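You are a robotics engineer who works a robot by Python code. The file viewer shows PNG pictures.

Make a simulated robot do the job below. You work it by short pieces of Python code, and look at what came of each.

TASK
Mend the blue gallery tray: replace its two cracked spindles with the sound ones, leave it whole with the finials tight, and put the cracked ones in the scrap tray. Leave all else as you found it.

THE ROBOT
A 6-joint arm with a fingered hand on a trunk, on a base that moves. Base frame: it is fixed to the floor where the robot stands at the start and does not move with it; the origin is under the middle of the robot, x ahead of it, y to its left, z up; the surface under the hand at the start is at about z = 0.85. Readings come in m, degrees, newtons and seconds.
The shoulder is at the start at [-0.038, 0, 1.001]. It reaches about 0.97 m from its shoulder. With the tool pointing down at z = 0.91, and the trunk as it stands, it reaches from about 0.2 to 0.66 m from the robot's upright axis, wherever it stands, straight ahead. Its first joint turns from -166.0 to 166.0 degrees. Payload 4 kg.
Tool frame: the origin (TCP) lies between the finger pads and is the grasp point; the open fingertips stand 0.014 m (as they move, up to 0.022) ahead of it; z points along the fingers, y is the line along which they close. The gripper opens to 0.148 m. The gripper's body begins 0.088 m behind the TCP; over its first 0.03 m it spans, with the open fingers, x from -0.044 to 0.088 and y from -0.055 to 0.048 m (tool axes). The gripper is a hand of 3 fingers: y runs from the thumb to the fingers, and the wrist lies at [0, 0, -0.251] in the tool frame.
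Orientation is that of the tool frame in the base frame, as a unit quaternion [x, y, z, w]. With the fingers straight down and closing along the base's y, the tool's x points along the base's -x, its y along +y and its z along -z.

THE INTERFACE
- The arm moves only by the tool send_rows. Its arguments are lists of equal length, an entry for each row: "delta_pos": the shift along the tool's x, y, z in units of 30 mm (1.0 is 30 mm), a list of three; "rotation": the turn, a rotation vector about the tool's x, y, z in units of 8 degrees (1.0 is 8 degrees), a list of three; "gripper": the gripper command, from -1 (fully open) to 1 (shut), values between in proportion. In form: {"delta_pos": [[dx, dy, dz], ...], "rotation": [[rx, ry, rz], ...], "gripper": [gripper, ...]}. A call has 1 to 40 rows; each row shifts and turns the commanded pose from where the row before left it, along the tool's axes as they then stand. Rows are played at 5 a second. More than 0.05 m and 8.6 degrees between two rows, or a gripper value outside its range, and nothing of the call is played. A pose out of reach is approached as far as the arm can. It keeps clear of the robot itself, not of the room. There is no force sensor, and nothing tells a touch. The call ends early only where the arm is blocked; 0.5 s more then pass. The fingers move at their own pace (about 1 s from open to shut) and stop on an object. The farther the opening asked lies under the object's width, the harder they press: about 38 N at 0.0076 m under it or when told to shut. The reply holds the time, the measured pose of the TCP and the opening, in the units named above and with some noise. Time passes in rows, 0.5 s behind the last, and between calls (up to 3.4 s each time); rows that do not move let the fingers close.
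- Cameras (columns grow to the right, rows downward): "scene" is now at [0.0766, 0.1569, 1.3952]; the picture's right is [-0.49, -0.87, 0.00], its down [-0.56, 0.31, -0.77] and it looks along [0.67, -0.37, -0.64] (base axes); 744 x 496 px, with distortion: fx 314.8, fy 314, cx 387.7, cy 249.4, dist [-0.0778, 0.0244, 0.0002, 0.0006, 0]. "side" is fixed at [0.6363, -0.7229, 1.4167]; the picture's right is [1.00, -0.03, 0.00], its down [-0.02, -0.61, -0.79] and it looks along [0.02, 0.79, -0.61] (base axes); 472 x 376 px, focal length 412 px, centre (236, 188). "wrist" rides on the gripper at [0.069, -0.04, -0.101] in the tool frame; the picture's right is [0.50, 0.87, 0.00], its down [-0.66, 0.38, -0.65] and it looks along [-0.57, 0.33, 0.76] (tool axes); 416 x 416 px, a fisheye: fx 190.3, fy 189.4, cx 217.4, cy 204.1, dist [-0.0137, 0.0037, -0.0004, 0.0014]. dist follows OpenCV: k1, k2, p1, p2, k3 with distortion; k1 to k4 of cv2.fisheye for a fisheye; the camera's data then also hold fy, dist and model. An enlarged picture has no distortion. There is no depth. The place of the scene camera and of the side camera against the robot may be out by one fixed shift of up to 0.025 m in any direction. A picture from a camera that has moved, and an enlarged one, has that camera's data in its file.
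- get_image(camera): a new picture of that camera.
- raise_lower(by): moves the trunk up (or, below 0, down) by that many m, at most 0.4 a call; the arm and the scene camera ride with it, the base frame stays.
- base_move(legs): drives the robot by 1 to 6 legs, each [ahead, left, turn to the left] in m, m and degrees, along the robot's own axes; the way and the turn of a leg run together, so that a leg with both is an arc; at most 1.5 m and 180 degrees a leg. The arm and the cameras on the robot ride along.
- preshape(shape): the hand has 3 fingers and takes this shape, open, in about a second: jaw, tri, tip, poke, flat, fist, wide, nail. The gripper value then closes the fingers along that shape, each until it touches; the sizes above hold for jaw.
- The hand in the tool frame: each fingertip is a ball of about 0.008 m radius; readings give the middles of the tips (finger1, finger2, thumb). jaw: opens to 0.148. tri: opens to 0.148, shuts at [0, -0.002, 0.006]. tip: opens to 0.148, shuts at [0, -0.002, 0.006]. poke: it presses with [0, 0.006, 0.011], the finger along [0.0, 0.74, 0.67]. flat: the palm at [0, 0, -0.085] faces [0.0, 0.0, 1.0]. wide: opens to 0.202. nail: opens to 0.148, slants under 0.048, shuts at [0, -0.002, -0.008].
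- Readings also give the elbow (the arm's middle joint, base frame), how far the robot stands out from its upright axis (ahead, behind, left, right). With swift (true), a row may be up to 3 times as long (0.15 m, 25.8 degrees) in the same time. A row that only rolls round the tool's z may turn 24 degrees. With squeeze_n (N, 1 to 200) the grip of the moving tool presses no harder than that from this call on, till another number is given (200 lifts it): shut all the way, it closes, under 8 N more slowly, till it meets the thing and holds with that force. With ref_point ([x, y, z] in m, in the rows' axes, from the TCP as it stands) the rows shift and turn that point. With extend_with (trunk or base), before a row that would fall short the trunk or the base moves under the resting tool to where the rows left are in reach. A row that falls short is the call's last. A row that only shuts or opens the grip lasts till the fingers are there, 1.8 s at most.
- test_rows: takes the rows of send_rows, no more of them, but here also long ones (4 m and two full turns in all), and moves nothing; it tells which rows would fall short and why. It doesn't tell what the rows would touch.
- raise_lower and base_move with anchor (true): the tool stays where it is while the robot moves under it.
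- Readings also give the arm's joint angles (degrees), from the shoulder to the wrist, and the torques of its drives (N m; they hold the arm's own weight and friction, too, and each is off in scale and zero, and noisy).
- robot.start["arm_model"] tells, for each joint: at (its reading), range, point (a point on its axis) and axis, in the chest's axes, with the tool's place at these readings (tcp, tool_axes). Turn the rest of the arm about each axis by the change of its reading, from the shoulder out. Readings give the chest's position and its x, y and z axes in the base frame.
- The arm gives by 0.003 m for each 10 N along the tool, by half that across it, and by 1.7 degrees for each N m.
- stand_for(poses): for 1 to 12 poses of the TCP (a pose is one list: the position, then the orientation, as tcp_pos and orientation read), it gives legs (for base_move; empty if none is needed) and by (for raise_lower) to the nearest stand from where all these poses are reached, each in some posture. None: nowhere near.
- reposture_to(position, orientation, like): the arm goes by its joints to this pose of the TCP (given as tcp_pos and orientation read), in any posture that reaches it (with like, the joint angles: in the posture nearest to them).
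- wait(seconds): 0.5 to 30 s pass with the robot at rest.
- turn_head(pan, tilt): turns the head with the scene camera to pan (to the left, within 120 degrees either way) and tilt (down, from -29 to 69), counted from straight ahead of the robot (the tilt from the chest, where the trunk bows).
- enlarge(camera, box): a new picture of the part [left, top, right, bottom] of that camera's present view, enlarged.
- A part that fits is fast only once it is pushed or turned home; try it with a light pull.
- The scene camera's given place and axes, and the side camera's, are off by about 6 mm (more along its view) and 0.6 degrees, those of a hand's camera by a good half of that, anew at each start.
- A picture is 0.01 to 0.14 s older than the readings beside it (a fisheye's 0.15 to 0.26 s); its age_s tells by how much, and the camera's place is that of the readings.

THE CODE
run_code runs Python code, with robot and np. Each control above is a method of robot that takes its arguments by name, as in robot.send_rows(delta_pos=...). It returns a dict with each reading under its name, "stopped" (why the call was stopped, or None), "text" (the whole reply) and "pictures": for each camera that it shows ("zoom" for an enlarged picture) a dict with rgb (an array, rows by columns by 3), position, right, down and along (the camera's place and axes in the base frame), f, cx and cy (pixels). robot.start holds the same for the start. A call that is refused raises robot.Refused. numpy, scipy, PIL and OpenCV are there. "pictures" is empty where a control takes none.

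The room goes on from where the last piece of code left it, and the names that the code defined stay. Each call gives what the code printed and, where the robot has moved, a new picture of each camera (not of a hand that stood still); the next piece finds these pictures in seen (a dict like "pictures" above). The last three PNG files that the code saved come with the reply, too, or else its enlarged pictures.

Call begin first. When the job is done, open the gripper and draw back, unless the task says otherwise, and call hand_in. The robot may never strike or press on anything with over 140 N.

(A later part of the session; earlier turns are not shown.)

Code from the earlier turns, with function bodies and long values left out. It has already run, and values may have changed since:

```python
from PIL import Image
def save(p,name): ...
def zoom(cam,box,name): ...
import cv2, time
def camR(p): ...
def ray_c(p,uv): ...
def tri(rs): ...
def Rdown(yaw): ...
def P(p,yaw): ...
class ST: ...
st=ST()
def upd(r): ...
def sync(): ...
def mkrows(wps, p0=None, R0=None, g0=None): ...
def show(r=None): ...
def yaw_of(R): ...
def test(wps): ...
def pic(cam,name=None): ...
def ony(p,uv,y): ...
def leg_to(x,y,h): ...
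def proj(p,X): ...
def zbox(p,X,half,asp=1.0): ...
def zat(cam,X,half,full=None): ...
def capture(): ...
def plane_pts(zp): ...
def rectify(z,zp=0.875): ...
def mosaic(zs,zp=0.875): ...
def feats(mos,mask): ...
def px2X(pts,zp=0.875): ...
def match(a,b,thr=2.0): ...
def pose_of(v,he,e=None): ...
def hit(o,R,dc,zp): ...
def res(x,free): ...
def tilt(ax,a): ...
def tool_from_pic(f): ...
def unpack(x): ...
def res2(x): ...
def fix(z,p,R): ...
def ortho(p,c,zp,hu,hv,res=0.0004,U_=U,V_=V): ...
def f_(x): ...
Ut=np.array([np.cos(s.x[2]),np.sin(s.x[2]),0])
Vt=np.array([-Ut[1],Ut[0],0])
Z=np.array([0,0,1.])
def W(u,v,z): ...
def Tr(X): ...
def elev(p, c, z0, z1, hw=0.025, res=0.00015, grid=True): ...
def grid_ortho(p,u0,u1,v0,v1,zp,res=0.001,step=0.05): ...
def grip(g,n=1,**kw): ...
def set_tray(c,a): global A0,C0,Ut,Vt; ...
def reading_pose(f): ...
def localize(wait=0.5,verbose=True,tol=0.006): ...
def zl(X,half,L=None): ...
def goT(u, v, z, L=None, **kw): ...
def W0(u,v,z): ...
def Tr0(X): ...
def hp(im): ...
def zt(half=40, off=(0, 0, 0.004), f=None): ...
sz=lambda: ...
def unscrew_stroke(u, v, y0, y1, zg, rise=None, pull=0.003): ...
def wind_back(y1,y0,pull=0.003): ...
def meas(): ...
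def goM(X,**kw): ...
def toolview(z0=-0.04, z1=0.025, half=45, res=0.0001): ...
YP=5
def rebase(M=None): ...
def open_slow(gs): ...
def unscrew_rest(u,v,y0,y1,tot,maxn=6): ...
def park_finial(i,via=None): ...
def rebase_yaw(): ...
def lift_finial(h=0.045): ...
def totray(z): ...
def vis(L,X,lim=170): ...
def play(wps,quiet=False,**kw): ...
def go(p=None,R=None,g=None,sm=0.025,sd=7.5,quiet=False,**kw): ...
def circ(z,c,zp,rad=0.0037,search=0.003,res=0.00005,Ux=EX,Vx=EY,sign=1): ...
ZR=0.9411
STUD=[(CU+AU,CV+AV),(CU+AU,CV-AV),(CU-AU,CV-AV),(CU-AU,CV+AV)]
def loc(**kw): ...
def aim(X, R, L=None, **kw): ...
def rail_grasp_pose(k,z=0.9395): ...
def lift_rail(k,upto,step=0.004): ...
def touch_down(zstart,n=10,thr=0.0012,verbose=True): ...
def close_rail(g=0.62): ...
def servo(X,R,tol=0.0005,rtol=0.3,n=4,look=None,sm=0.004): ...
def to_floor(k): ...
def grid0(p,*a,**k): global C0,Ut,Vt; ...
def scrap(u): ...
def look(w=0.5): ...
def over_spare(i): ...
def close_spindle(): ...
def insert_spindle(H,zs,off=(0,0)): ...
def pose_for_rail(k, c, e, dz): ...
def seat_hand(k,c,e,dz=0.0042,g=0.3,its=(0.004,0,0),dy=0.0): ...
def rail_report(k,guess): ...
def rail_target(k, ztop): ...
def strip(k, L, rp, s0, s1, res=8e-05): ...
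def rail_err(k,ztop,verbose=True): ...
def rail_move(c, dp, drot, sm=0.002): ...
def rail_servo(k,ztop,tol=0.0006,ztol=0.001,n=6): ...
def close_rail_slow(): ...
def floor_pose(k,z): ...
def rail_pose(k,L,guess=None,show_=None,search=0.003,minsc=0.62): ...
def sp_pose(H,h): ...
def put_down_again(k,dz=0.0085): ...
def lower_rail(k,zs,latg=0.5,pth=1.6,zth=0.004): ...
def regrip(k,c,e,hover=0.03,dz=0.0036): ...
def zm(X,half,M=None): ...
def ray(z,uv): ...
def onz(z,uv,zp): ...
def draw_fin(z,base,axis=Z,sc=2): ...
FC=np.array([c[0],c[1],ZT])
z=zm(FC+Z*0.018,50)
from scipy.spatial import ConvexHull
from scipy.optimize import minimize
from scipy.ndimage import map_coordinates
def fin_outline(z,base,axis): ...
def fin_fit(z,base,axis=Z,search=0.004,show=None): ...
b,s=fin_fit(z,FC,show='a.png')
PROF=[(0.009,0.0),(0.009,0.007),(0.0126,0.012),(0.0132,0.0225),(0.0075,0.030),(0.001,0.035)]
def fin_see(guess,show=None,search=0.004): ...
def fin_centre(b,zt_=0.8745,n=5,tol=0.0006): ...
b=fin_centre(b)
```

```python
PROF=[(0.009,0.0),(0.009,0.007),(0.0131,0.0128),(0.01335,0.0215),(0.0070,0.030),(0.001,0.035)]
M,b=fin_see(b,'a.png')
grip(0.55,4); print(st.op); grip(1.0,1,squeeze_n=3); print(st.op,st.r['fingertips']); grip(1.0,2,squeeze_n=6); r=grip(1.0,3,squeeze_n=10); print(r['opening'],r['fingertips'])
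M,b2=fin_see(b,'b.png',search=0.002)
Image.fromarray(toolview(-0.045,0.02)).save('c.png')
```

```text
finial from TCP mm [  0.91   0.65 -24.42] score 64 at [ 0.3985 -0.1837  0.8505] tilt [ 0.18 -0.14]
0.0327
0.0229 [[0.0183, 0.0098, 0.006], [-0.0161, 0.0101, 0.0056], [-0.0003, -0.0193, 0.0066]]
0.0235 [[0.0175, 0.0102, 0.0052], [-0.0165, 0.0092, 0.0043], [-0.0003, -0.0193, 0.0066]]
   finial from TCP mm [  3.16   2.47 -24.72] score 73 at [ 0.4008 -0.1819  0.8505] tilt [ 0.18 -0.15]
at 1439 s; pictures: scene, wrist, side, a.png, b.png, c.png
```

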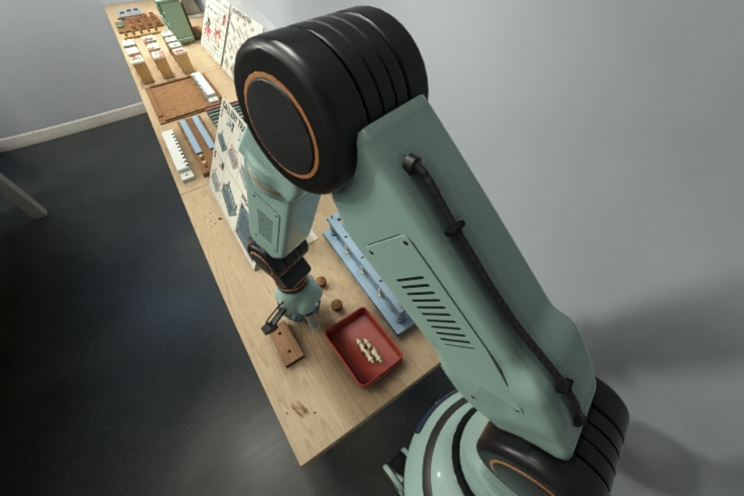

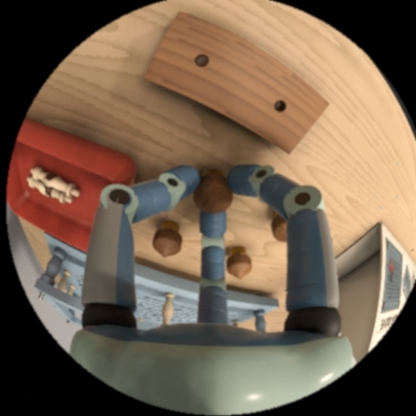

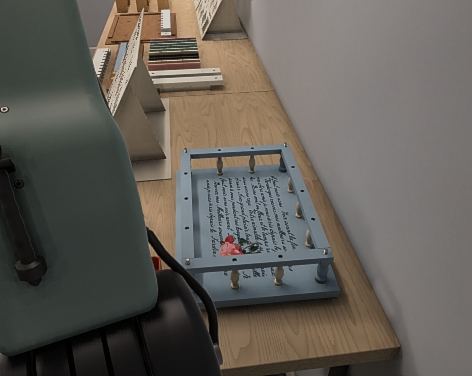

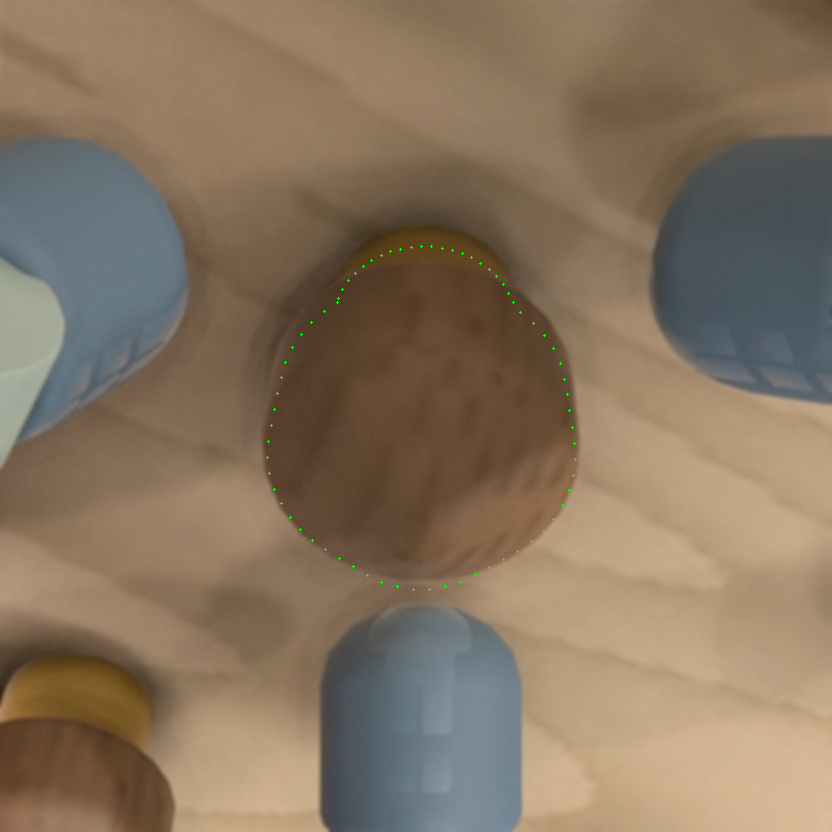

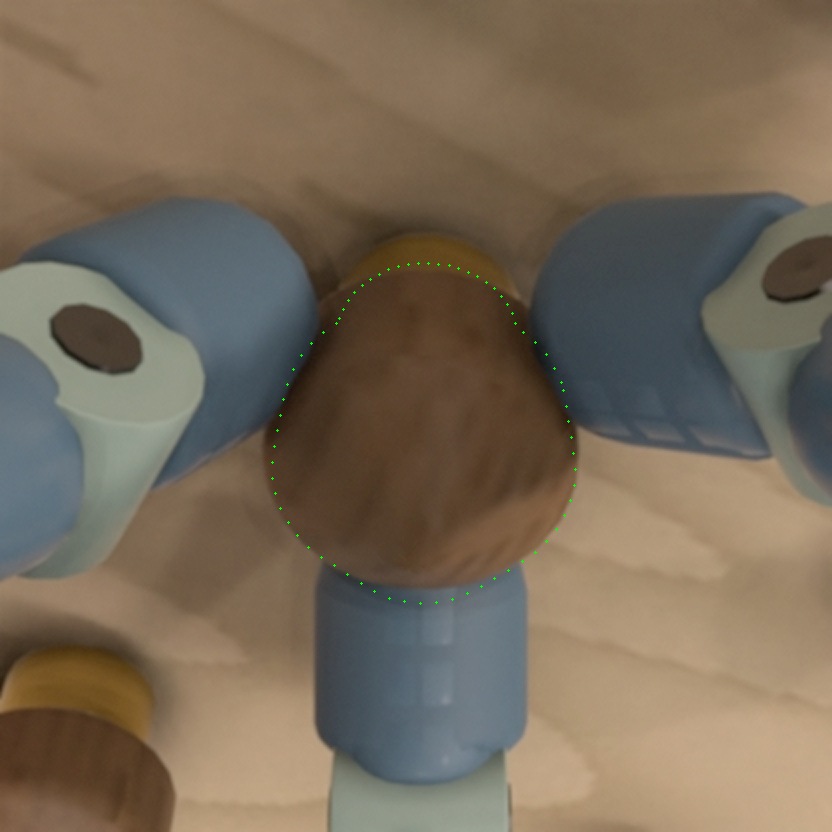

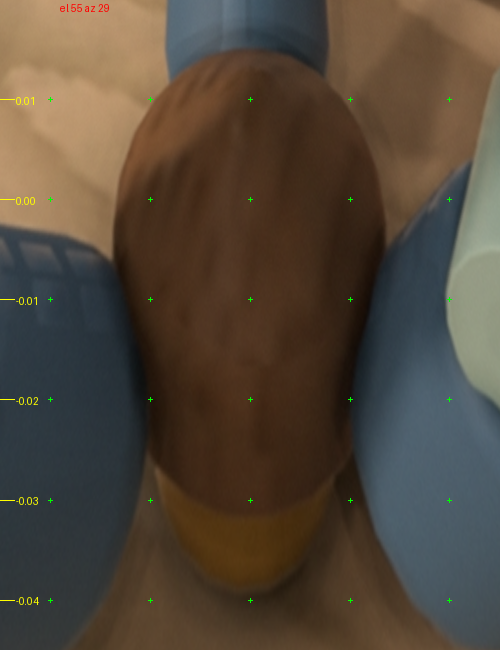

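```python
go(st.cp+Z*0.02,None,sm=0.004,quiet=True)
go(st.cp*[1,1,0]+Z*1.02,None,sm=0.015,quiet=True)
u,v=STUD[2]
go(W(u,v,1.02),Rdown(YP),sm=0.015,quiet=True)
go(None,Rdown(150),sd=12)
rebase(look()); 
L=loc(); set_tray(*L['tray']); L=loc()
goT(u,v,0.985,sm=0.008); L=loc()
Image.fromarray(toolview(-0.06,0.02,half=55)).save('a.png')
```

```text
t 1449.9 p [ 0.5771 -0.2929  1.021 ] err mm [1.7 2.8 1. ] rot err [-0.19  0.17  0.34] yaw 150.3 op 0.024 q [8.7, 1.8, 0.0, 139.1, 1.3, 35.1, -154.2] tau [2.19, -8.94, -1.14, -4.47, 0.07, -0.01, 0.03]  
loc n 749 tool in tray [-0.1034 -0.1533  1.0211] yaw-A0 145.55 tilt [-0.11 -0.27] | vs reading mm [-0.2 -0.8 -0.3] deg [ 0.02 -0.07 -0.01] | vs cmd [-0.1 -0.9 -0.2]
loc n 787 tool in tray [-0.1033 -0.1533  1.0211] yaw-A0 145.56 tilt [-0.11 -0.26] | vs reading mm [ 0.1 -0.  -0.3] deg [ 0.02 -0.06  0.01] | vs cmd [ 0.1 -0.  -0.3]
t 1452.8 p [ 0.572  -0.2964  0.9853] err mm [-3.4 -1.6  0. ] rot err [-0.44  0.12  0.09] yaw 150.1 op 0.0235 q [7.8, 7.1, 0.0, 141.2, 1.5, 27.8, -153.4] tau [2.71, -10.39, -1.0, -3.31, -0.02, -0.09, -0.05]  
loc n 645 tool in tray [-0.1071 -0.155   0.9856] yaw-A0 145.57 tilt [-0.15 -0.28] | vs reading mm [0.7 0.3 0.7] deg [ 0.02  0.03 -0.05] | vs cmd [-1.7 -1.   0.3]
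at 1453 s; pictures: scene, wrist, side, a.png
```

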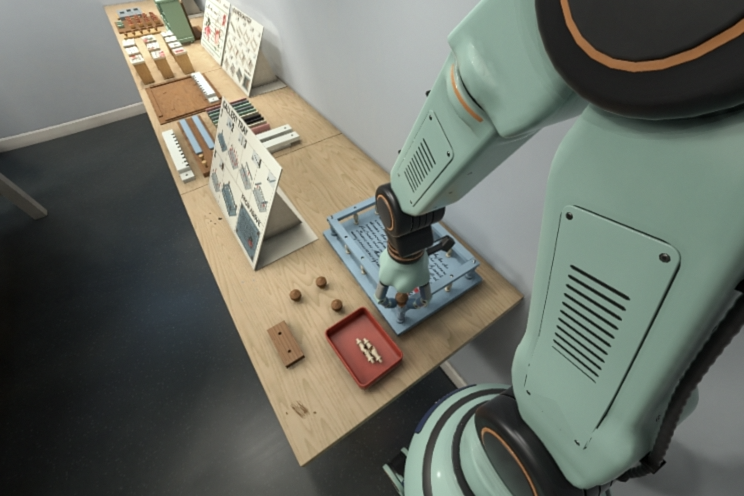

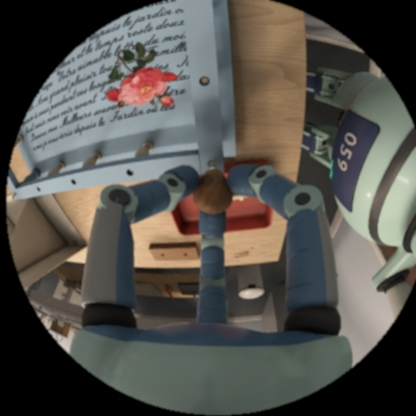

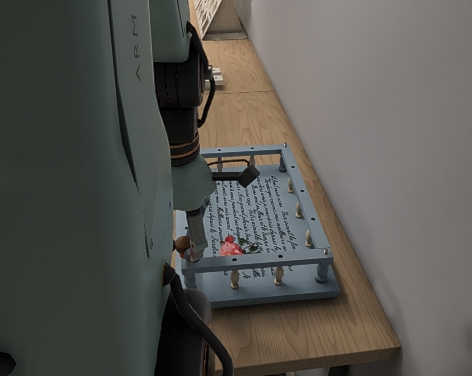

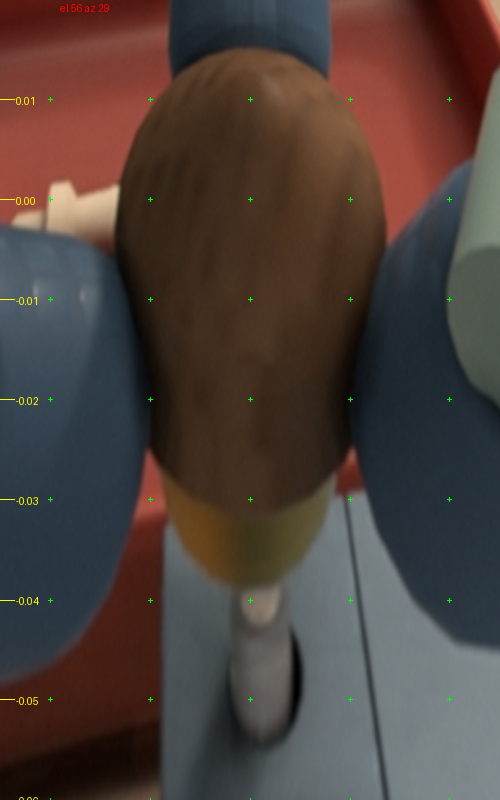

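```python
L=servo(W(u,v,0.979),Rdown(150),tol=0.0005,rtol=0.4,n=5)
print(L['t'])
Image.fromarray(toolview(-0.06,0.02,half=55)).save('a.png')
Image.fromarray(zat('side',W(u,v,0.96),22)['rgb']).resize((944,752),Image.BICUBIC).save('b.png')
Image.fromarray(zat('scene',W(u,v,0.96),22)['rgb']).save('c.png')
```

```text
servo 5 left mm [ 0.32 -0.59  0.07] deg [ 0.27 -0.1  -0.08]
[-0.1055 -0.1536  0.9789]
at 1459 s; pictures: scene, wrist, side, a.png, b.png, c.png
```

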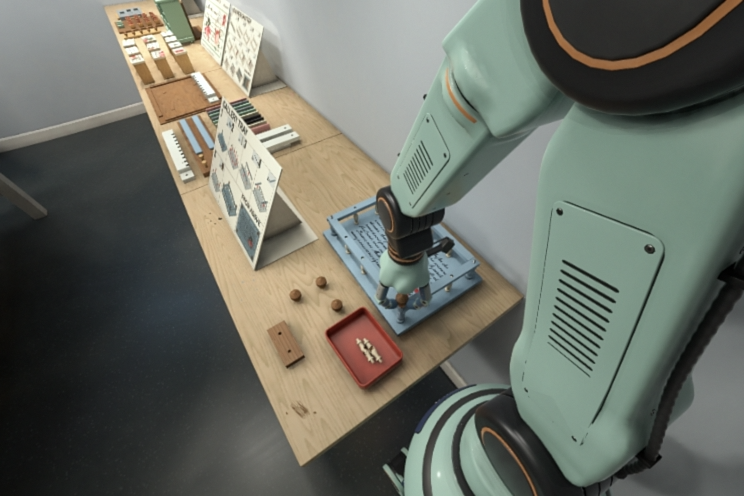

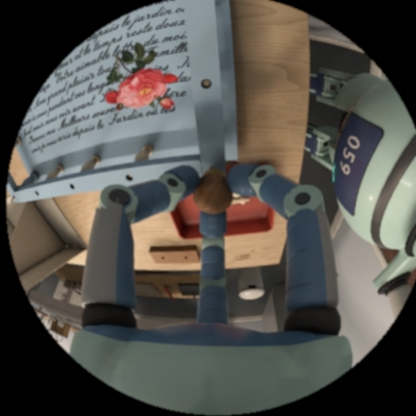

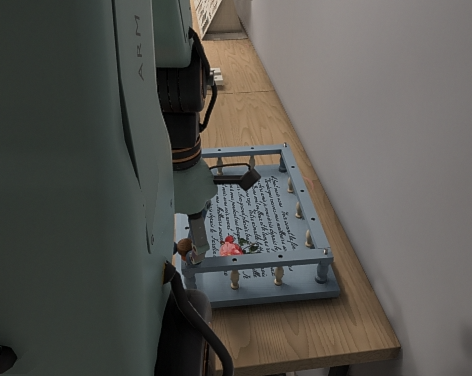

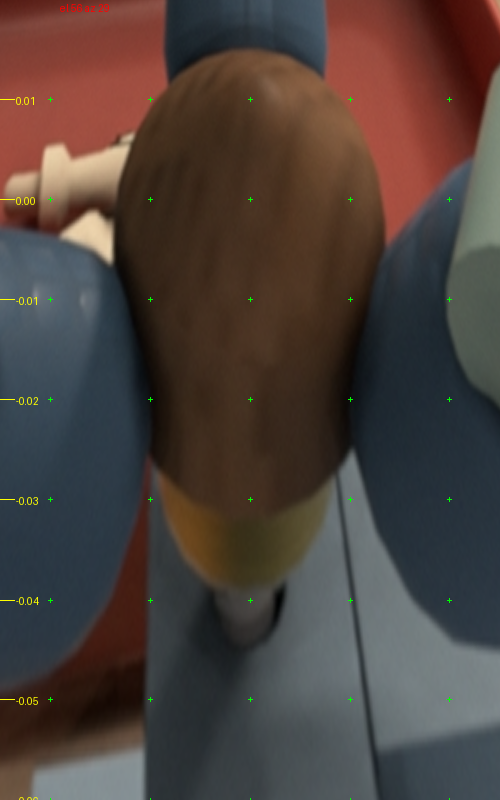

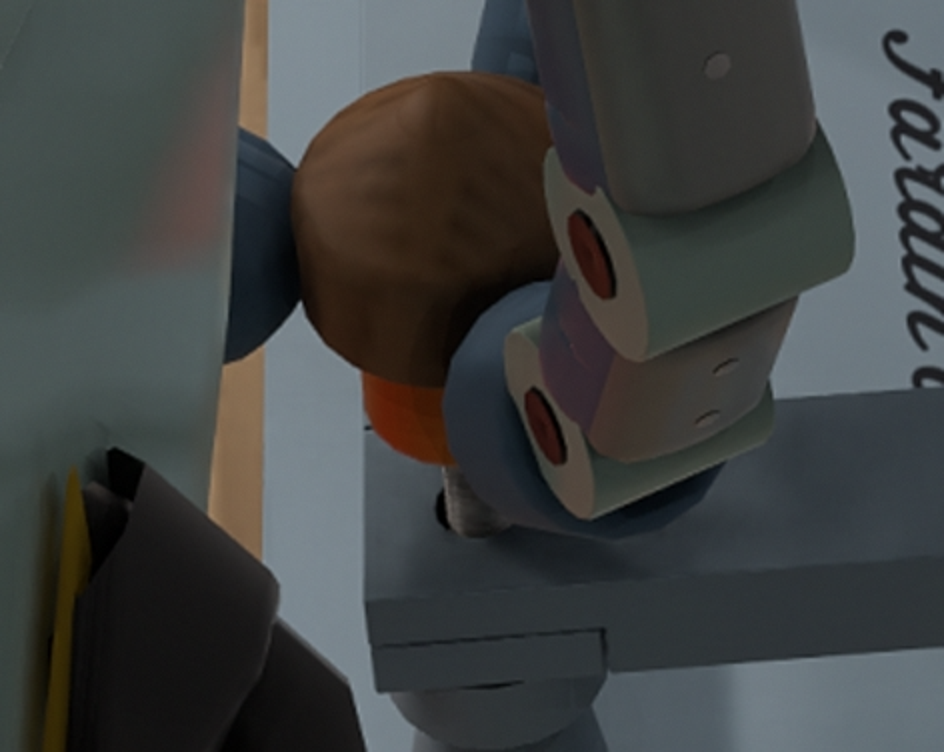

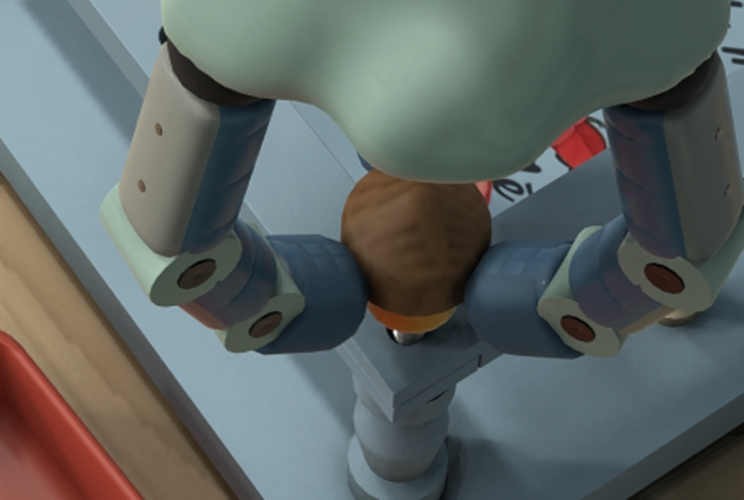

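```python
def fin_down(u,v,zs,latg=0.4):
    ims=[]
    for z_ in zs:
        L=st.L; e=W(u,v,z_)-L['p']; e[:2]=np.where(np.abs(e[:2])>0.0004,latg*e[:2],0); e[2]=max(e[2],-0.003)
        go(st.cp+e,None,sm=0.0008,quiet=True); L=loc(verbose=False)
        print('z %.4f'%z_,'tool',np.round((L['t']-[u,v,z_])*1000,2),'vs cmd',np.round((L['p']-st.cp)*1000,1),'tips z',[t[2] for t in st.r['fingertips']],'op',st.op,st.r['joint torques'])
        ims.append(cv2.resize(toolview(-0.05,0.02,half=55),(250,350)))
    return ims
ims=fin_down(u,v,[0.976,0.974,0.972,0.970,0.9685])
Image.fromarray(np.hstack(ims)).save('a.png')
Image.fromarray(zat('side',W(u,v,0.96),22)['rgb']).resize((944,752),Image.BICUBIC).save('b.png')
```

```text
z 0.9760 tool [ 0.14 -0.03  0.4 ] vs cmd [-1.6 -0.2  0.8] tips z [0.006, 0.0043, 0.0062] op 0.0233 [2.19, -11.27, -1.46, -3.3, 0.03, -0.01, 0.05]
z 0.9740 tool [ 0.66 -1.06 -0.36] vs cmd [-1.  -1.2  0.4] tips z [0.006, 0.0043, 0.0062] op 0.0233 [2.11, -11.15, -0.95, -3.37, 0.04, 0.0, 0.07]
z 0.9720 tool [ 0.24  0.07 -0.89] vs cmd [-1.2 -0.5 -0.5] tips z [0.006, 0.0043, 0.0062] op 0.0233 [2.26, -11.59, -0.94, -3.38, -0.05, 0.0, 0.06]
z 0.9700 tool [-0.19 -0.67  0.08] vs cmd [-1.6 -1.3 -0.4] tips z [0.006, 0.0043, 0.0062] op 0.0233 [2.41, -11.11, -1.2, -2.83, -0.03, 0.08, 0.0]
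z 0.9685 tool [-0.45  0.45  0.39] vs cmd [-1.9 -0.5 -0. ] tips z [0.0053, 0.0059, 0.0062] op 0.0229 [2.22, -11.45, -1.18, -3.48, 0.0, -0.08, 0.07]
at 1465 s; pictures: scene, wrist, side, a.png, b.png
```

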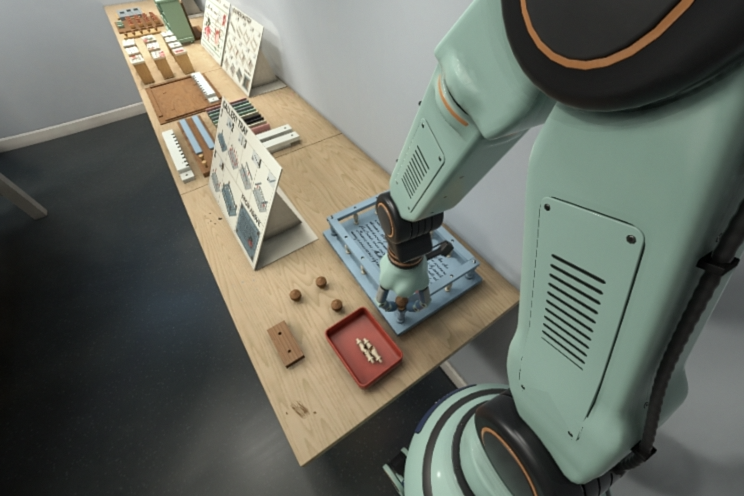

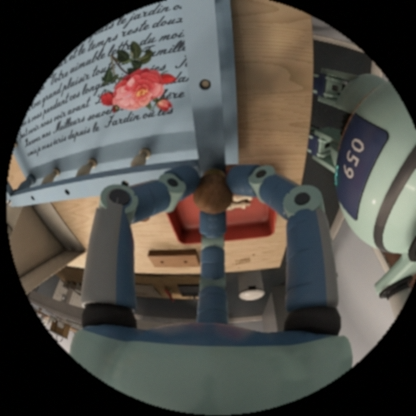

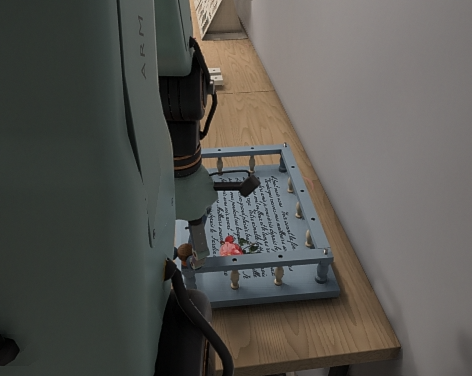

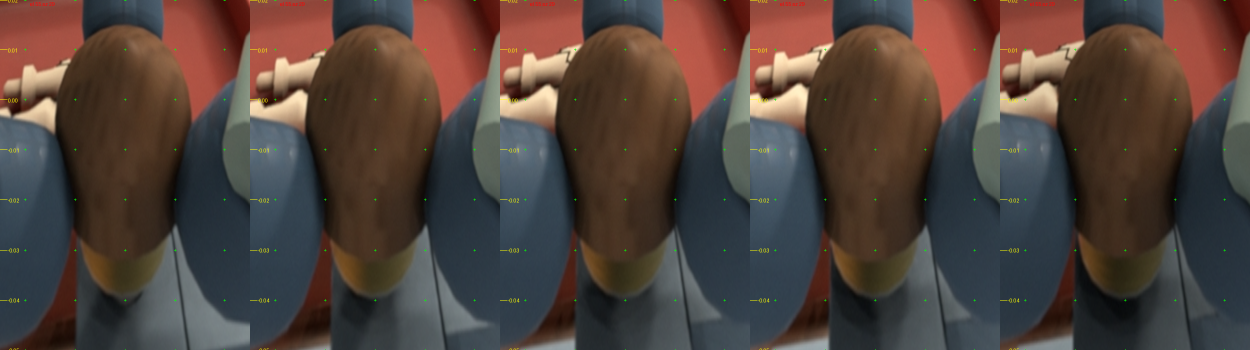

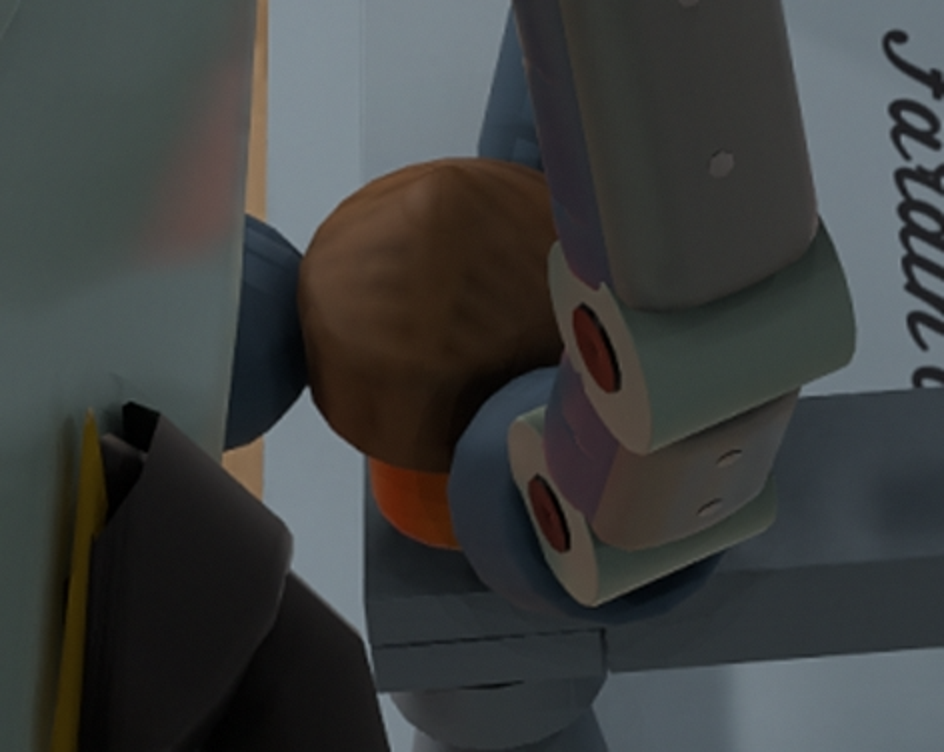

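```python
ims=fin_down(u,v,[0.9675,0.9665,0.966])
Image.fromarray(np.hstack(ims)).save('a.png')
Image.fromarray(zat('side',W(u,v,0.96),22)['rgb']).resize((944,752),Image.BICUBIC).save('b.png')
```

```text
z 0.9675 tool [-0.39  0.08 -0.27] vs cmd [-2.  -0.7 -0.3] tips z [0.0059, 0.0059, 0.0062] op 0.0228 [2.28, -11.17, -1.13, -3.43, 0.02, -0.09, 0.07]
z 0.9665 tool [-0.39 -0.02  0.46] vs cmd [-2.  -0.8  0.2] tips z [0.0059, 0.0059, 0.0046] op 0.0232 [1.98, -10.34, -0.92, -2.4, -0.05, -0.01, 0.1]
z 0.9660 tool [-0.15  0.12  0.79] vs cmd [-1.8 -0.6  1. ] tips z [0.0048, 0.0059, 0.0046] op 0.0233 [2.61, -10.42, -0.99, -3.35, -0.06, -0.33, 0.03]
at 1469 s; pictures: scene, wrist, side, a.png, b.png
```

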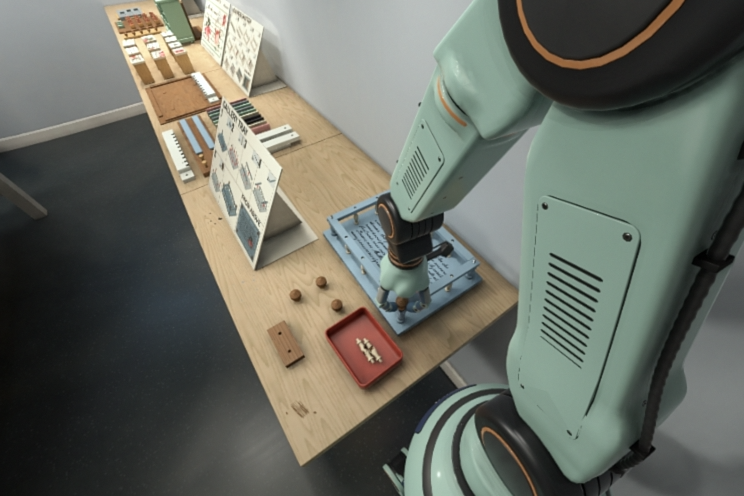

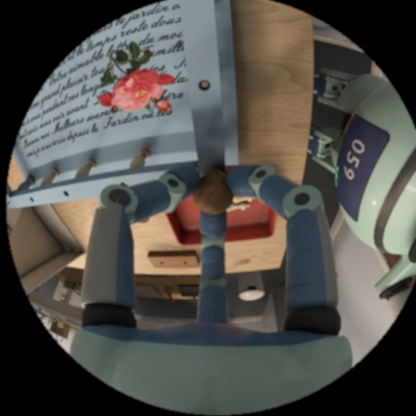

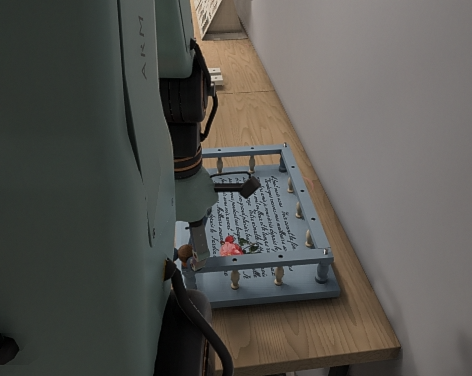

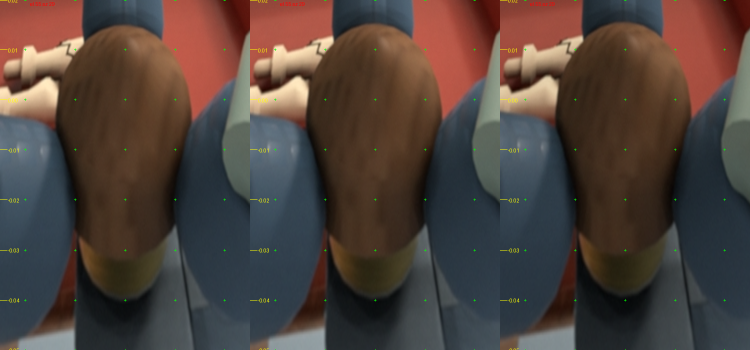

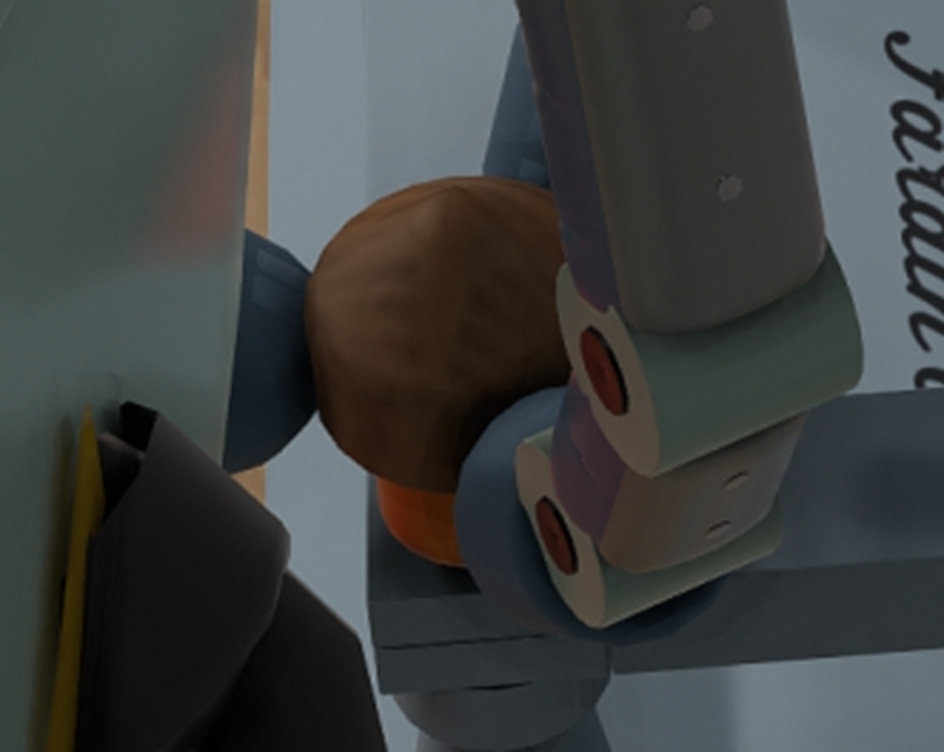

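```python
def turn(y0,y1,step=60,pitch=0.0012,sd=8,tmax=0.3):
    n=int(np.ceil(abs(y1-y0)/step-1e-9)); out=[]
    for i in range(n):
        y=y0+(y1-y0)*(i+1)/n
        r=play([(st.cp+Z*pitch*(y1-y0)/n/360,Rdown(y),None,0.01,sd)],quiet=True)
        t7=r['joint torques'][6]; lag=(yaw_of(st.R)-y+180)%360-180
        out.append((round(y),t7,round(lag,1),round(st.p[2],4),st.op))
        if abs(t7)>tmax: break
    print('   (yaw,tau7,lag,z,op)',out); return y,t7
def pull_test(pull=0.003):
    L1=loc(verbose=False); i1=toolview(-0.05,0.02,half=55)
    go(st.cp+Z*pull,sm=0.001,quiet=True)
    L2=loc(verbose=False); i2=toolview(-0.05,0.02,half=55)
    go(st.cp-Z*pull*0.9,sm=0.001,quiet=True)
    print('   at',np.round(L1['t'],4),'pulled dz mm %.2f'%((L2['t'][2]-L1['t'][2])*1000),'tray',np.round(L2['tray'][0],4),round(L2['tray'][1],2))
    return np.hstack([cv2.resize(i1,(250,350)),cv2.resize(i2,(250,350))])
y,t7=turn(150,-150)
im=pull_test(); Image.fromarray(im).save('a.png')
```

```text
(yaw,tau7,lag,z,op) [(90, 0.0, 0.0, np.float64(0.9666), 0.0232), (30, 0.02, 0.0, np.float64(0.9661), 0.0233), (-30, 0.04, -0.1, np.float64(0.9657), 0.0238), (-90, 0.07, 0.2, np.float64(0.9661), 0.0232), (-150, 0.03, 0.0, np.float64(0.966), 0.0226)]
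   at [-0.1055 -0.1539  0.9665] pulled dz mm 0.96 tray [ 0.668  -0.1331] 4.56
at 1482 s; pictures: scene, wrist, side, a.png
```

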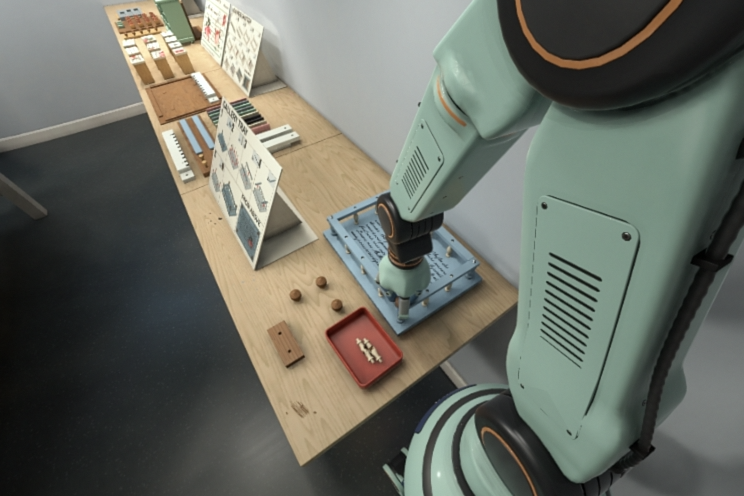

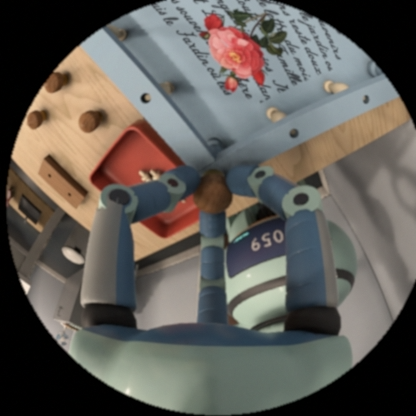

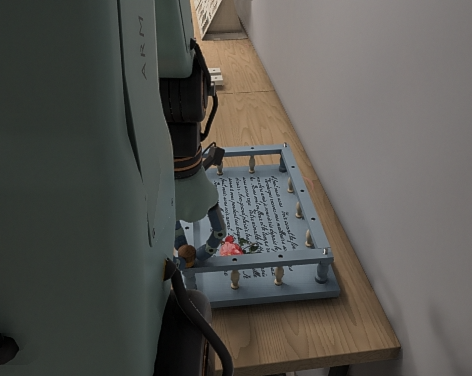

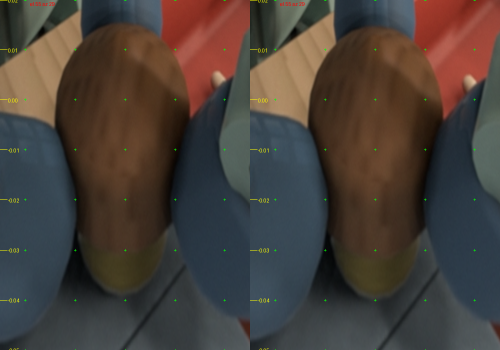

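```python
def rewind(y1,y0,u,v,zg,g=0.35):
    open_slow([0.7,0.6,0.5,0.4,g,g])
    n=int(np.ceil(abs(y1-y0)/90))
    play([(None,Rdown(y1+(y0-y1)*(i+1)/n),None,0.01,15) for i in range(n)],quiet=True)
    L=loc(verbose=False); rebase(); 
    e=(L['R']*st.cR.inv()).as_rotvec(degrees=True)
    if abs(e[2])>0.8: rebase_yaw()
    L=loc(verbose=False); set_tray(*L['tray'])
    return servo(W(u,v,zg),Rdown(y0),tol=0.0008,rtol=0.8,n=2)
def fin_close(sq=15):
    grip(0.55,3); grip(1.0,1,squeeze_n=5); return grip(1.0,3,squeeze_n=sq)
def tv(): return cv2.resize(toolview(-0.05,0.02,half=55),(300,420))
rewind(-150,150,u,v,0.9665); fin_close(); ims=[tv()]
y,t7=turn(150,-150); ims.append(tv()); L=loc()
rewind(y,150,u,v,0.9655); fin_close(); ims.append(tv())
y,t7=turn(150,-150); ims.append(tv()); L=loc()
Image.fromarray(np.hstack(ims)).save('a.png')
Image.fromarray(zat('side',W(u,v,0.96),22)['rgb']).resize((944,752),Image.BICUBIC).save('b.png')
```

```text
servo 0 left mm [ 0.25 -0.13 -0.64] deg [ 0.2  -0.31 -0.03]
   (yaw,tau7,lag,z,op) [(90, 0.07, 0.1, np.float64(0.966), 0.0212), (30, 0.03, 0.0, np.float64(0.9648), 0.0213), (-30, 0.08, -0.0, np.float64(0.9648), 0.0212), (-90, 0.03, 0.1, np.float64(0.9648), 0.0216), (-150, 0.05, 0.3, np.float64(0.9646), 0.0217)]
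loc n 458 tool in tray [-0.1058 -0.1538  0.9662] yaw-A0 -154.41 tilt [-0.27 -0.32] | vs reading mm [-0.8  0.3  0.6] deg [-0.09 -0.07 -0.16] | vs cmd [-0.5  0.2  1.2]
servo 0 left mm [-0.33  0.13 -0.34] deg [ 0.23 -0.04 -0.29]
   (yaw,tau7,lag,z,op) [(90, 0.0, 0.3, np.float64(0.9674), 0.0222), (30, 0.03, 0.1, np.float64(0.9672), 0.021), (-30, 0.05, -0.1, np.float64(0.9662), 0.0208), (-90, 0.03, 0.3, np.float64(0.9667), 0.0208), (-150, 0.01, 0.1, np.float64(0.9667), 0.0201)]
loc n 460 tool in tray [-0.1052 -0.1541  0.9665] yaw-A0 -154.37 tilt [-0.27 -0.32] | vs reading mm [-0.7 -0.1 -0. ] deg [-0.09  0.   -0.11] | vs cmd [-0.5  0.2  1.8]
at 1526 s; pictures: scene, wrist, side, a.png, b.png
```

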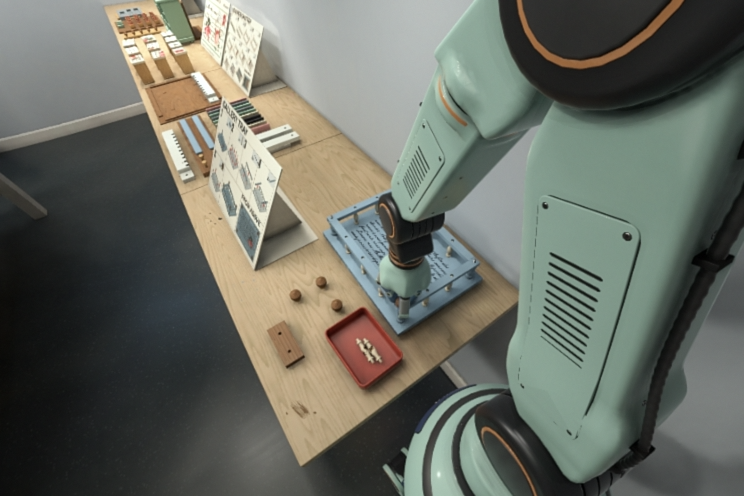

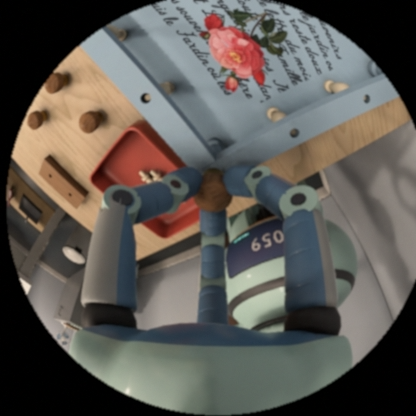

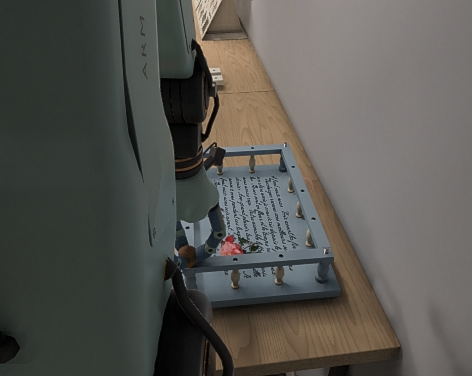

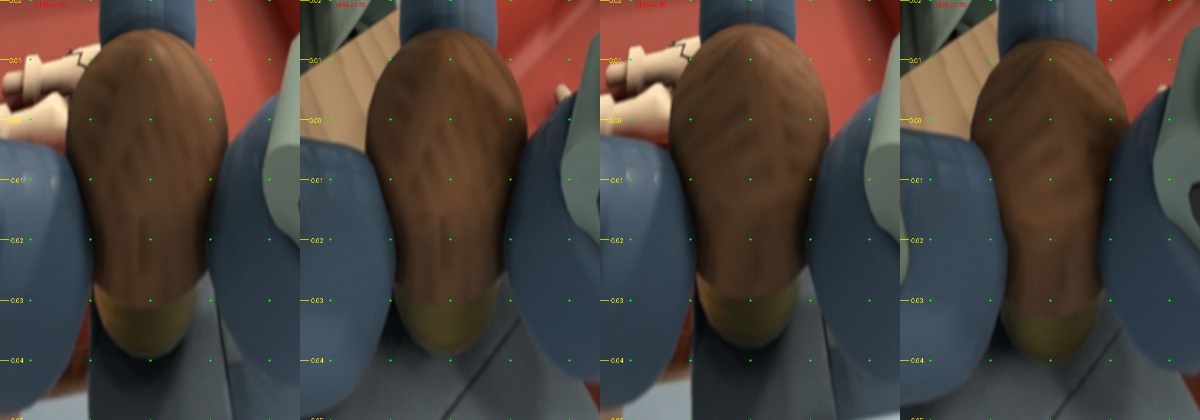

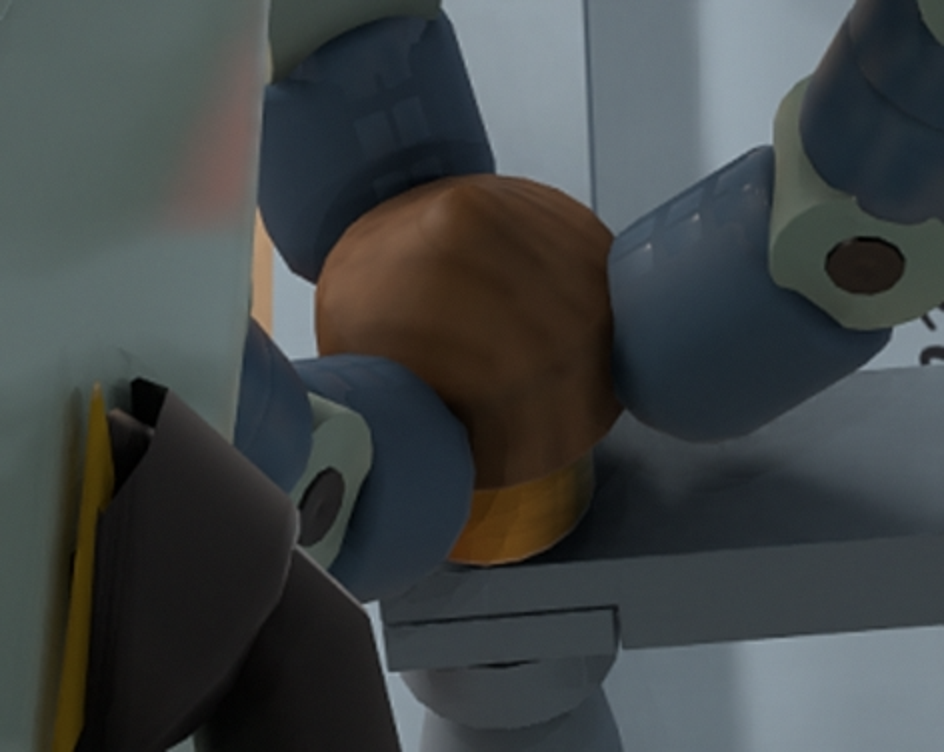

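```python
def fin_top(u,v,L=None,zb=ZR):
    # the cone's grain seen from above, in the tray's frame
    L=L or st.L
    z=zl(W(u,v,zb+0.022),45,L)
    a,b=np.meshgrid(np.arange(-0.013,0.013,0.0001),np.arange(0.013,-0.013,-0.0001)); r=np.hypot(a,b)
    h=np.interp(r,[0,0.001,0.007,0.01335],[0.0355,0.035,0.030,0.0225])
    X=W(u,v,zb)+a[...,None]*Ut+b[...,None]*Vt+h[...,None]*Z
    uv=proj(z,X.reshape(-1,3)).reshape(a.shape+(2,)).astype(np.float32)
    im=cv2.remap(z['rgb'],uv[...,0],uv[...,1],cv2.INTER_CUBIC)
    g=np.log(im.astype(np.float32).sum(2)+10); hp=cv2.GaussianBlur(g,(0,0),1.5)-cv2.GaussianBlur(g,(0,0),12)
    hp[r>0.0122]=0
    return hp,z
def hpim(hp): return np.clip(128+hp*1500,0,255).astype(np.uint8)
def fin_rot(h0,h1):
    a,b=np.meshgrid(np.arange(260)-130,np.arange(260)-130); m=(np.hypot(a,b)<108)&(np.hypot(a,b)>20)
    A=np.clip(h0,-0.05,0.05)*m; best=[]
    for ang in np.arange(-180,180,2):
        B=cv2.warpAffine(np.clip(h1,-0.05,0.05)*m,cv2.getRotationMatrix2D((130,130),-ang,1),(260,260)).astype(np.float32)
        c=cv2.matchTemplate(np.pad(B,10),A.astype(np.float32),cv2.TM_CCOEFF_NORMED); best.append(c.max())
    best=np.array(best); k=best.argmax(); far=np.abs((np.arange(180)-k+90)%180-90)>10
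    return -180+2*k,round(float(best[k]),2),round(float(best[far].max()),2)
rewind(-150,150,u,v,0.9635); L=loc(); h0,z=fin_top(u,v)
Image.fromarray(np.hstack([cv2.resize(hpim(h0),(416,416))[...,None].repeat(3,2),z['rgb']])).save('a.png')
Image.fromarray(elev(zl(W(u,v,0.95),50),W(u,v,0),0.915,0.985,res=0.0001)).save('b.png')
Image.fromarray(zat('side',W(u,v,0.96),22)['rgb']).resize((944,752),Image.BICUBIC).save('c.png')
```

```text
servo 2 left mm [-0.56 -0.37 -0.08] deg [0.31 0.03 0.07]
loc n 648 tool in tray [-0.1046 -0.1539  0.9636] yaw-A0 145.30 tilt [-0.01 -0.31] | vs reading mm [ 1.2 -0.3  0.5] deg [0.03 0.01 0.04] | vs cmd [1.1 0.4 0.6]
at 1537 s; pictures: scene, wrist, side, a.png, b.png, c.png
```

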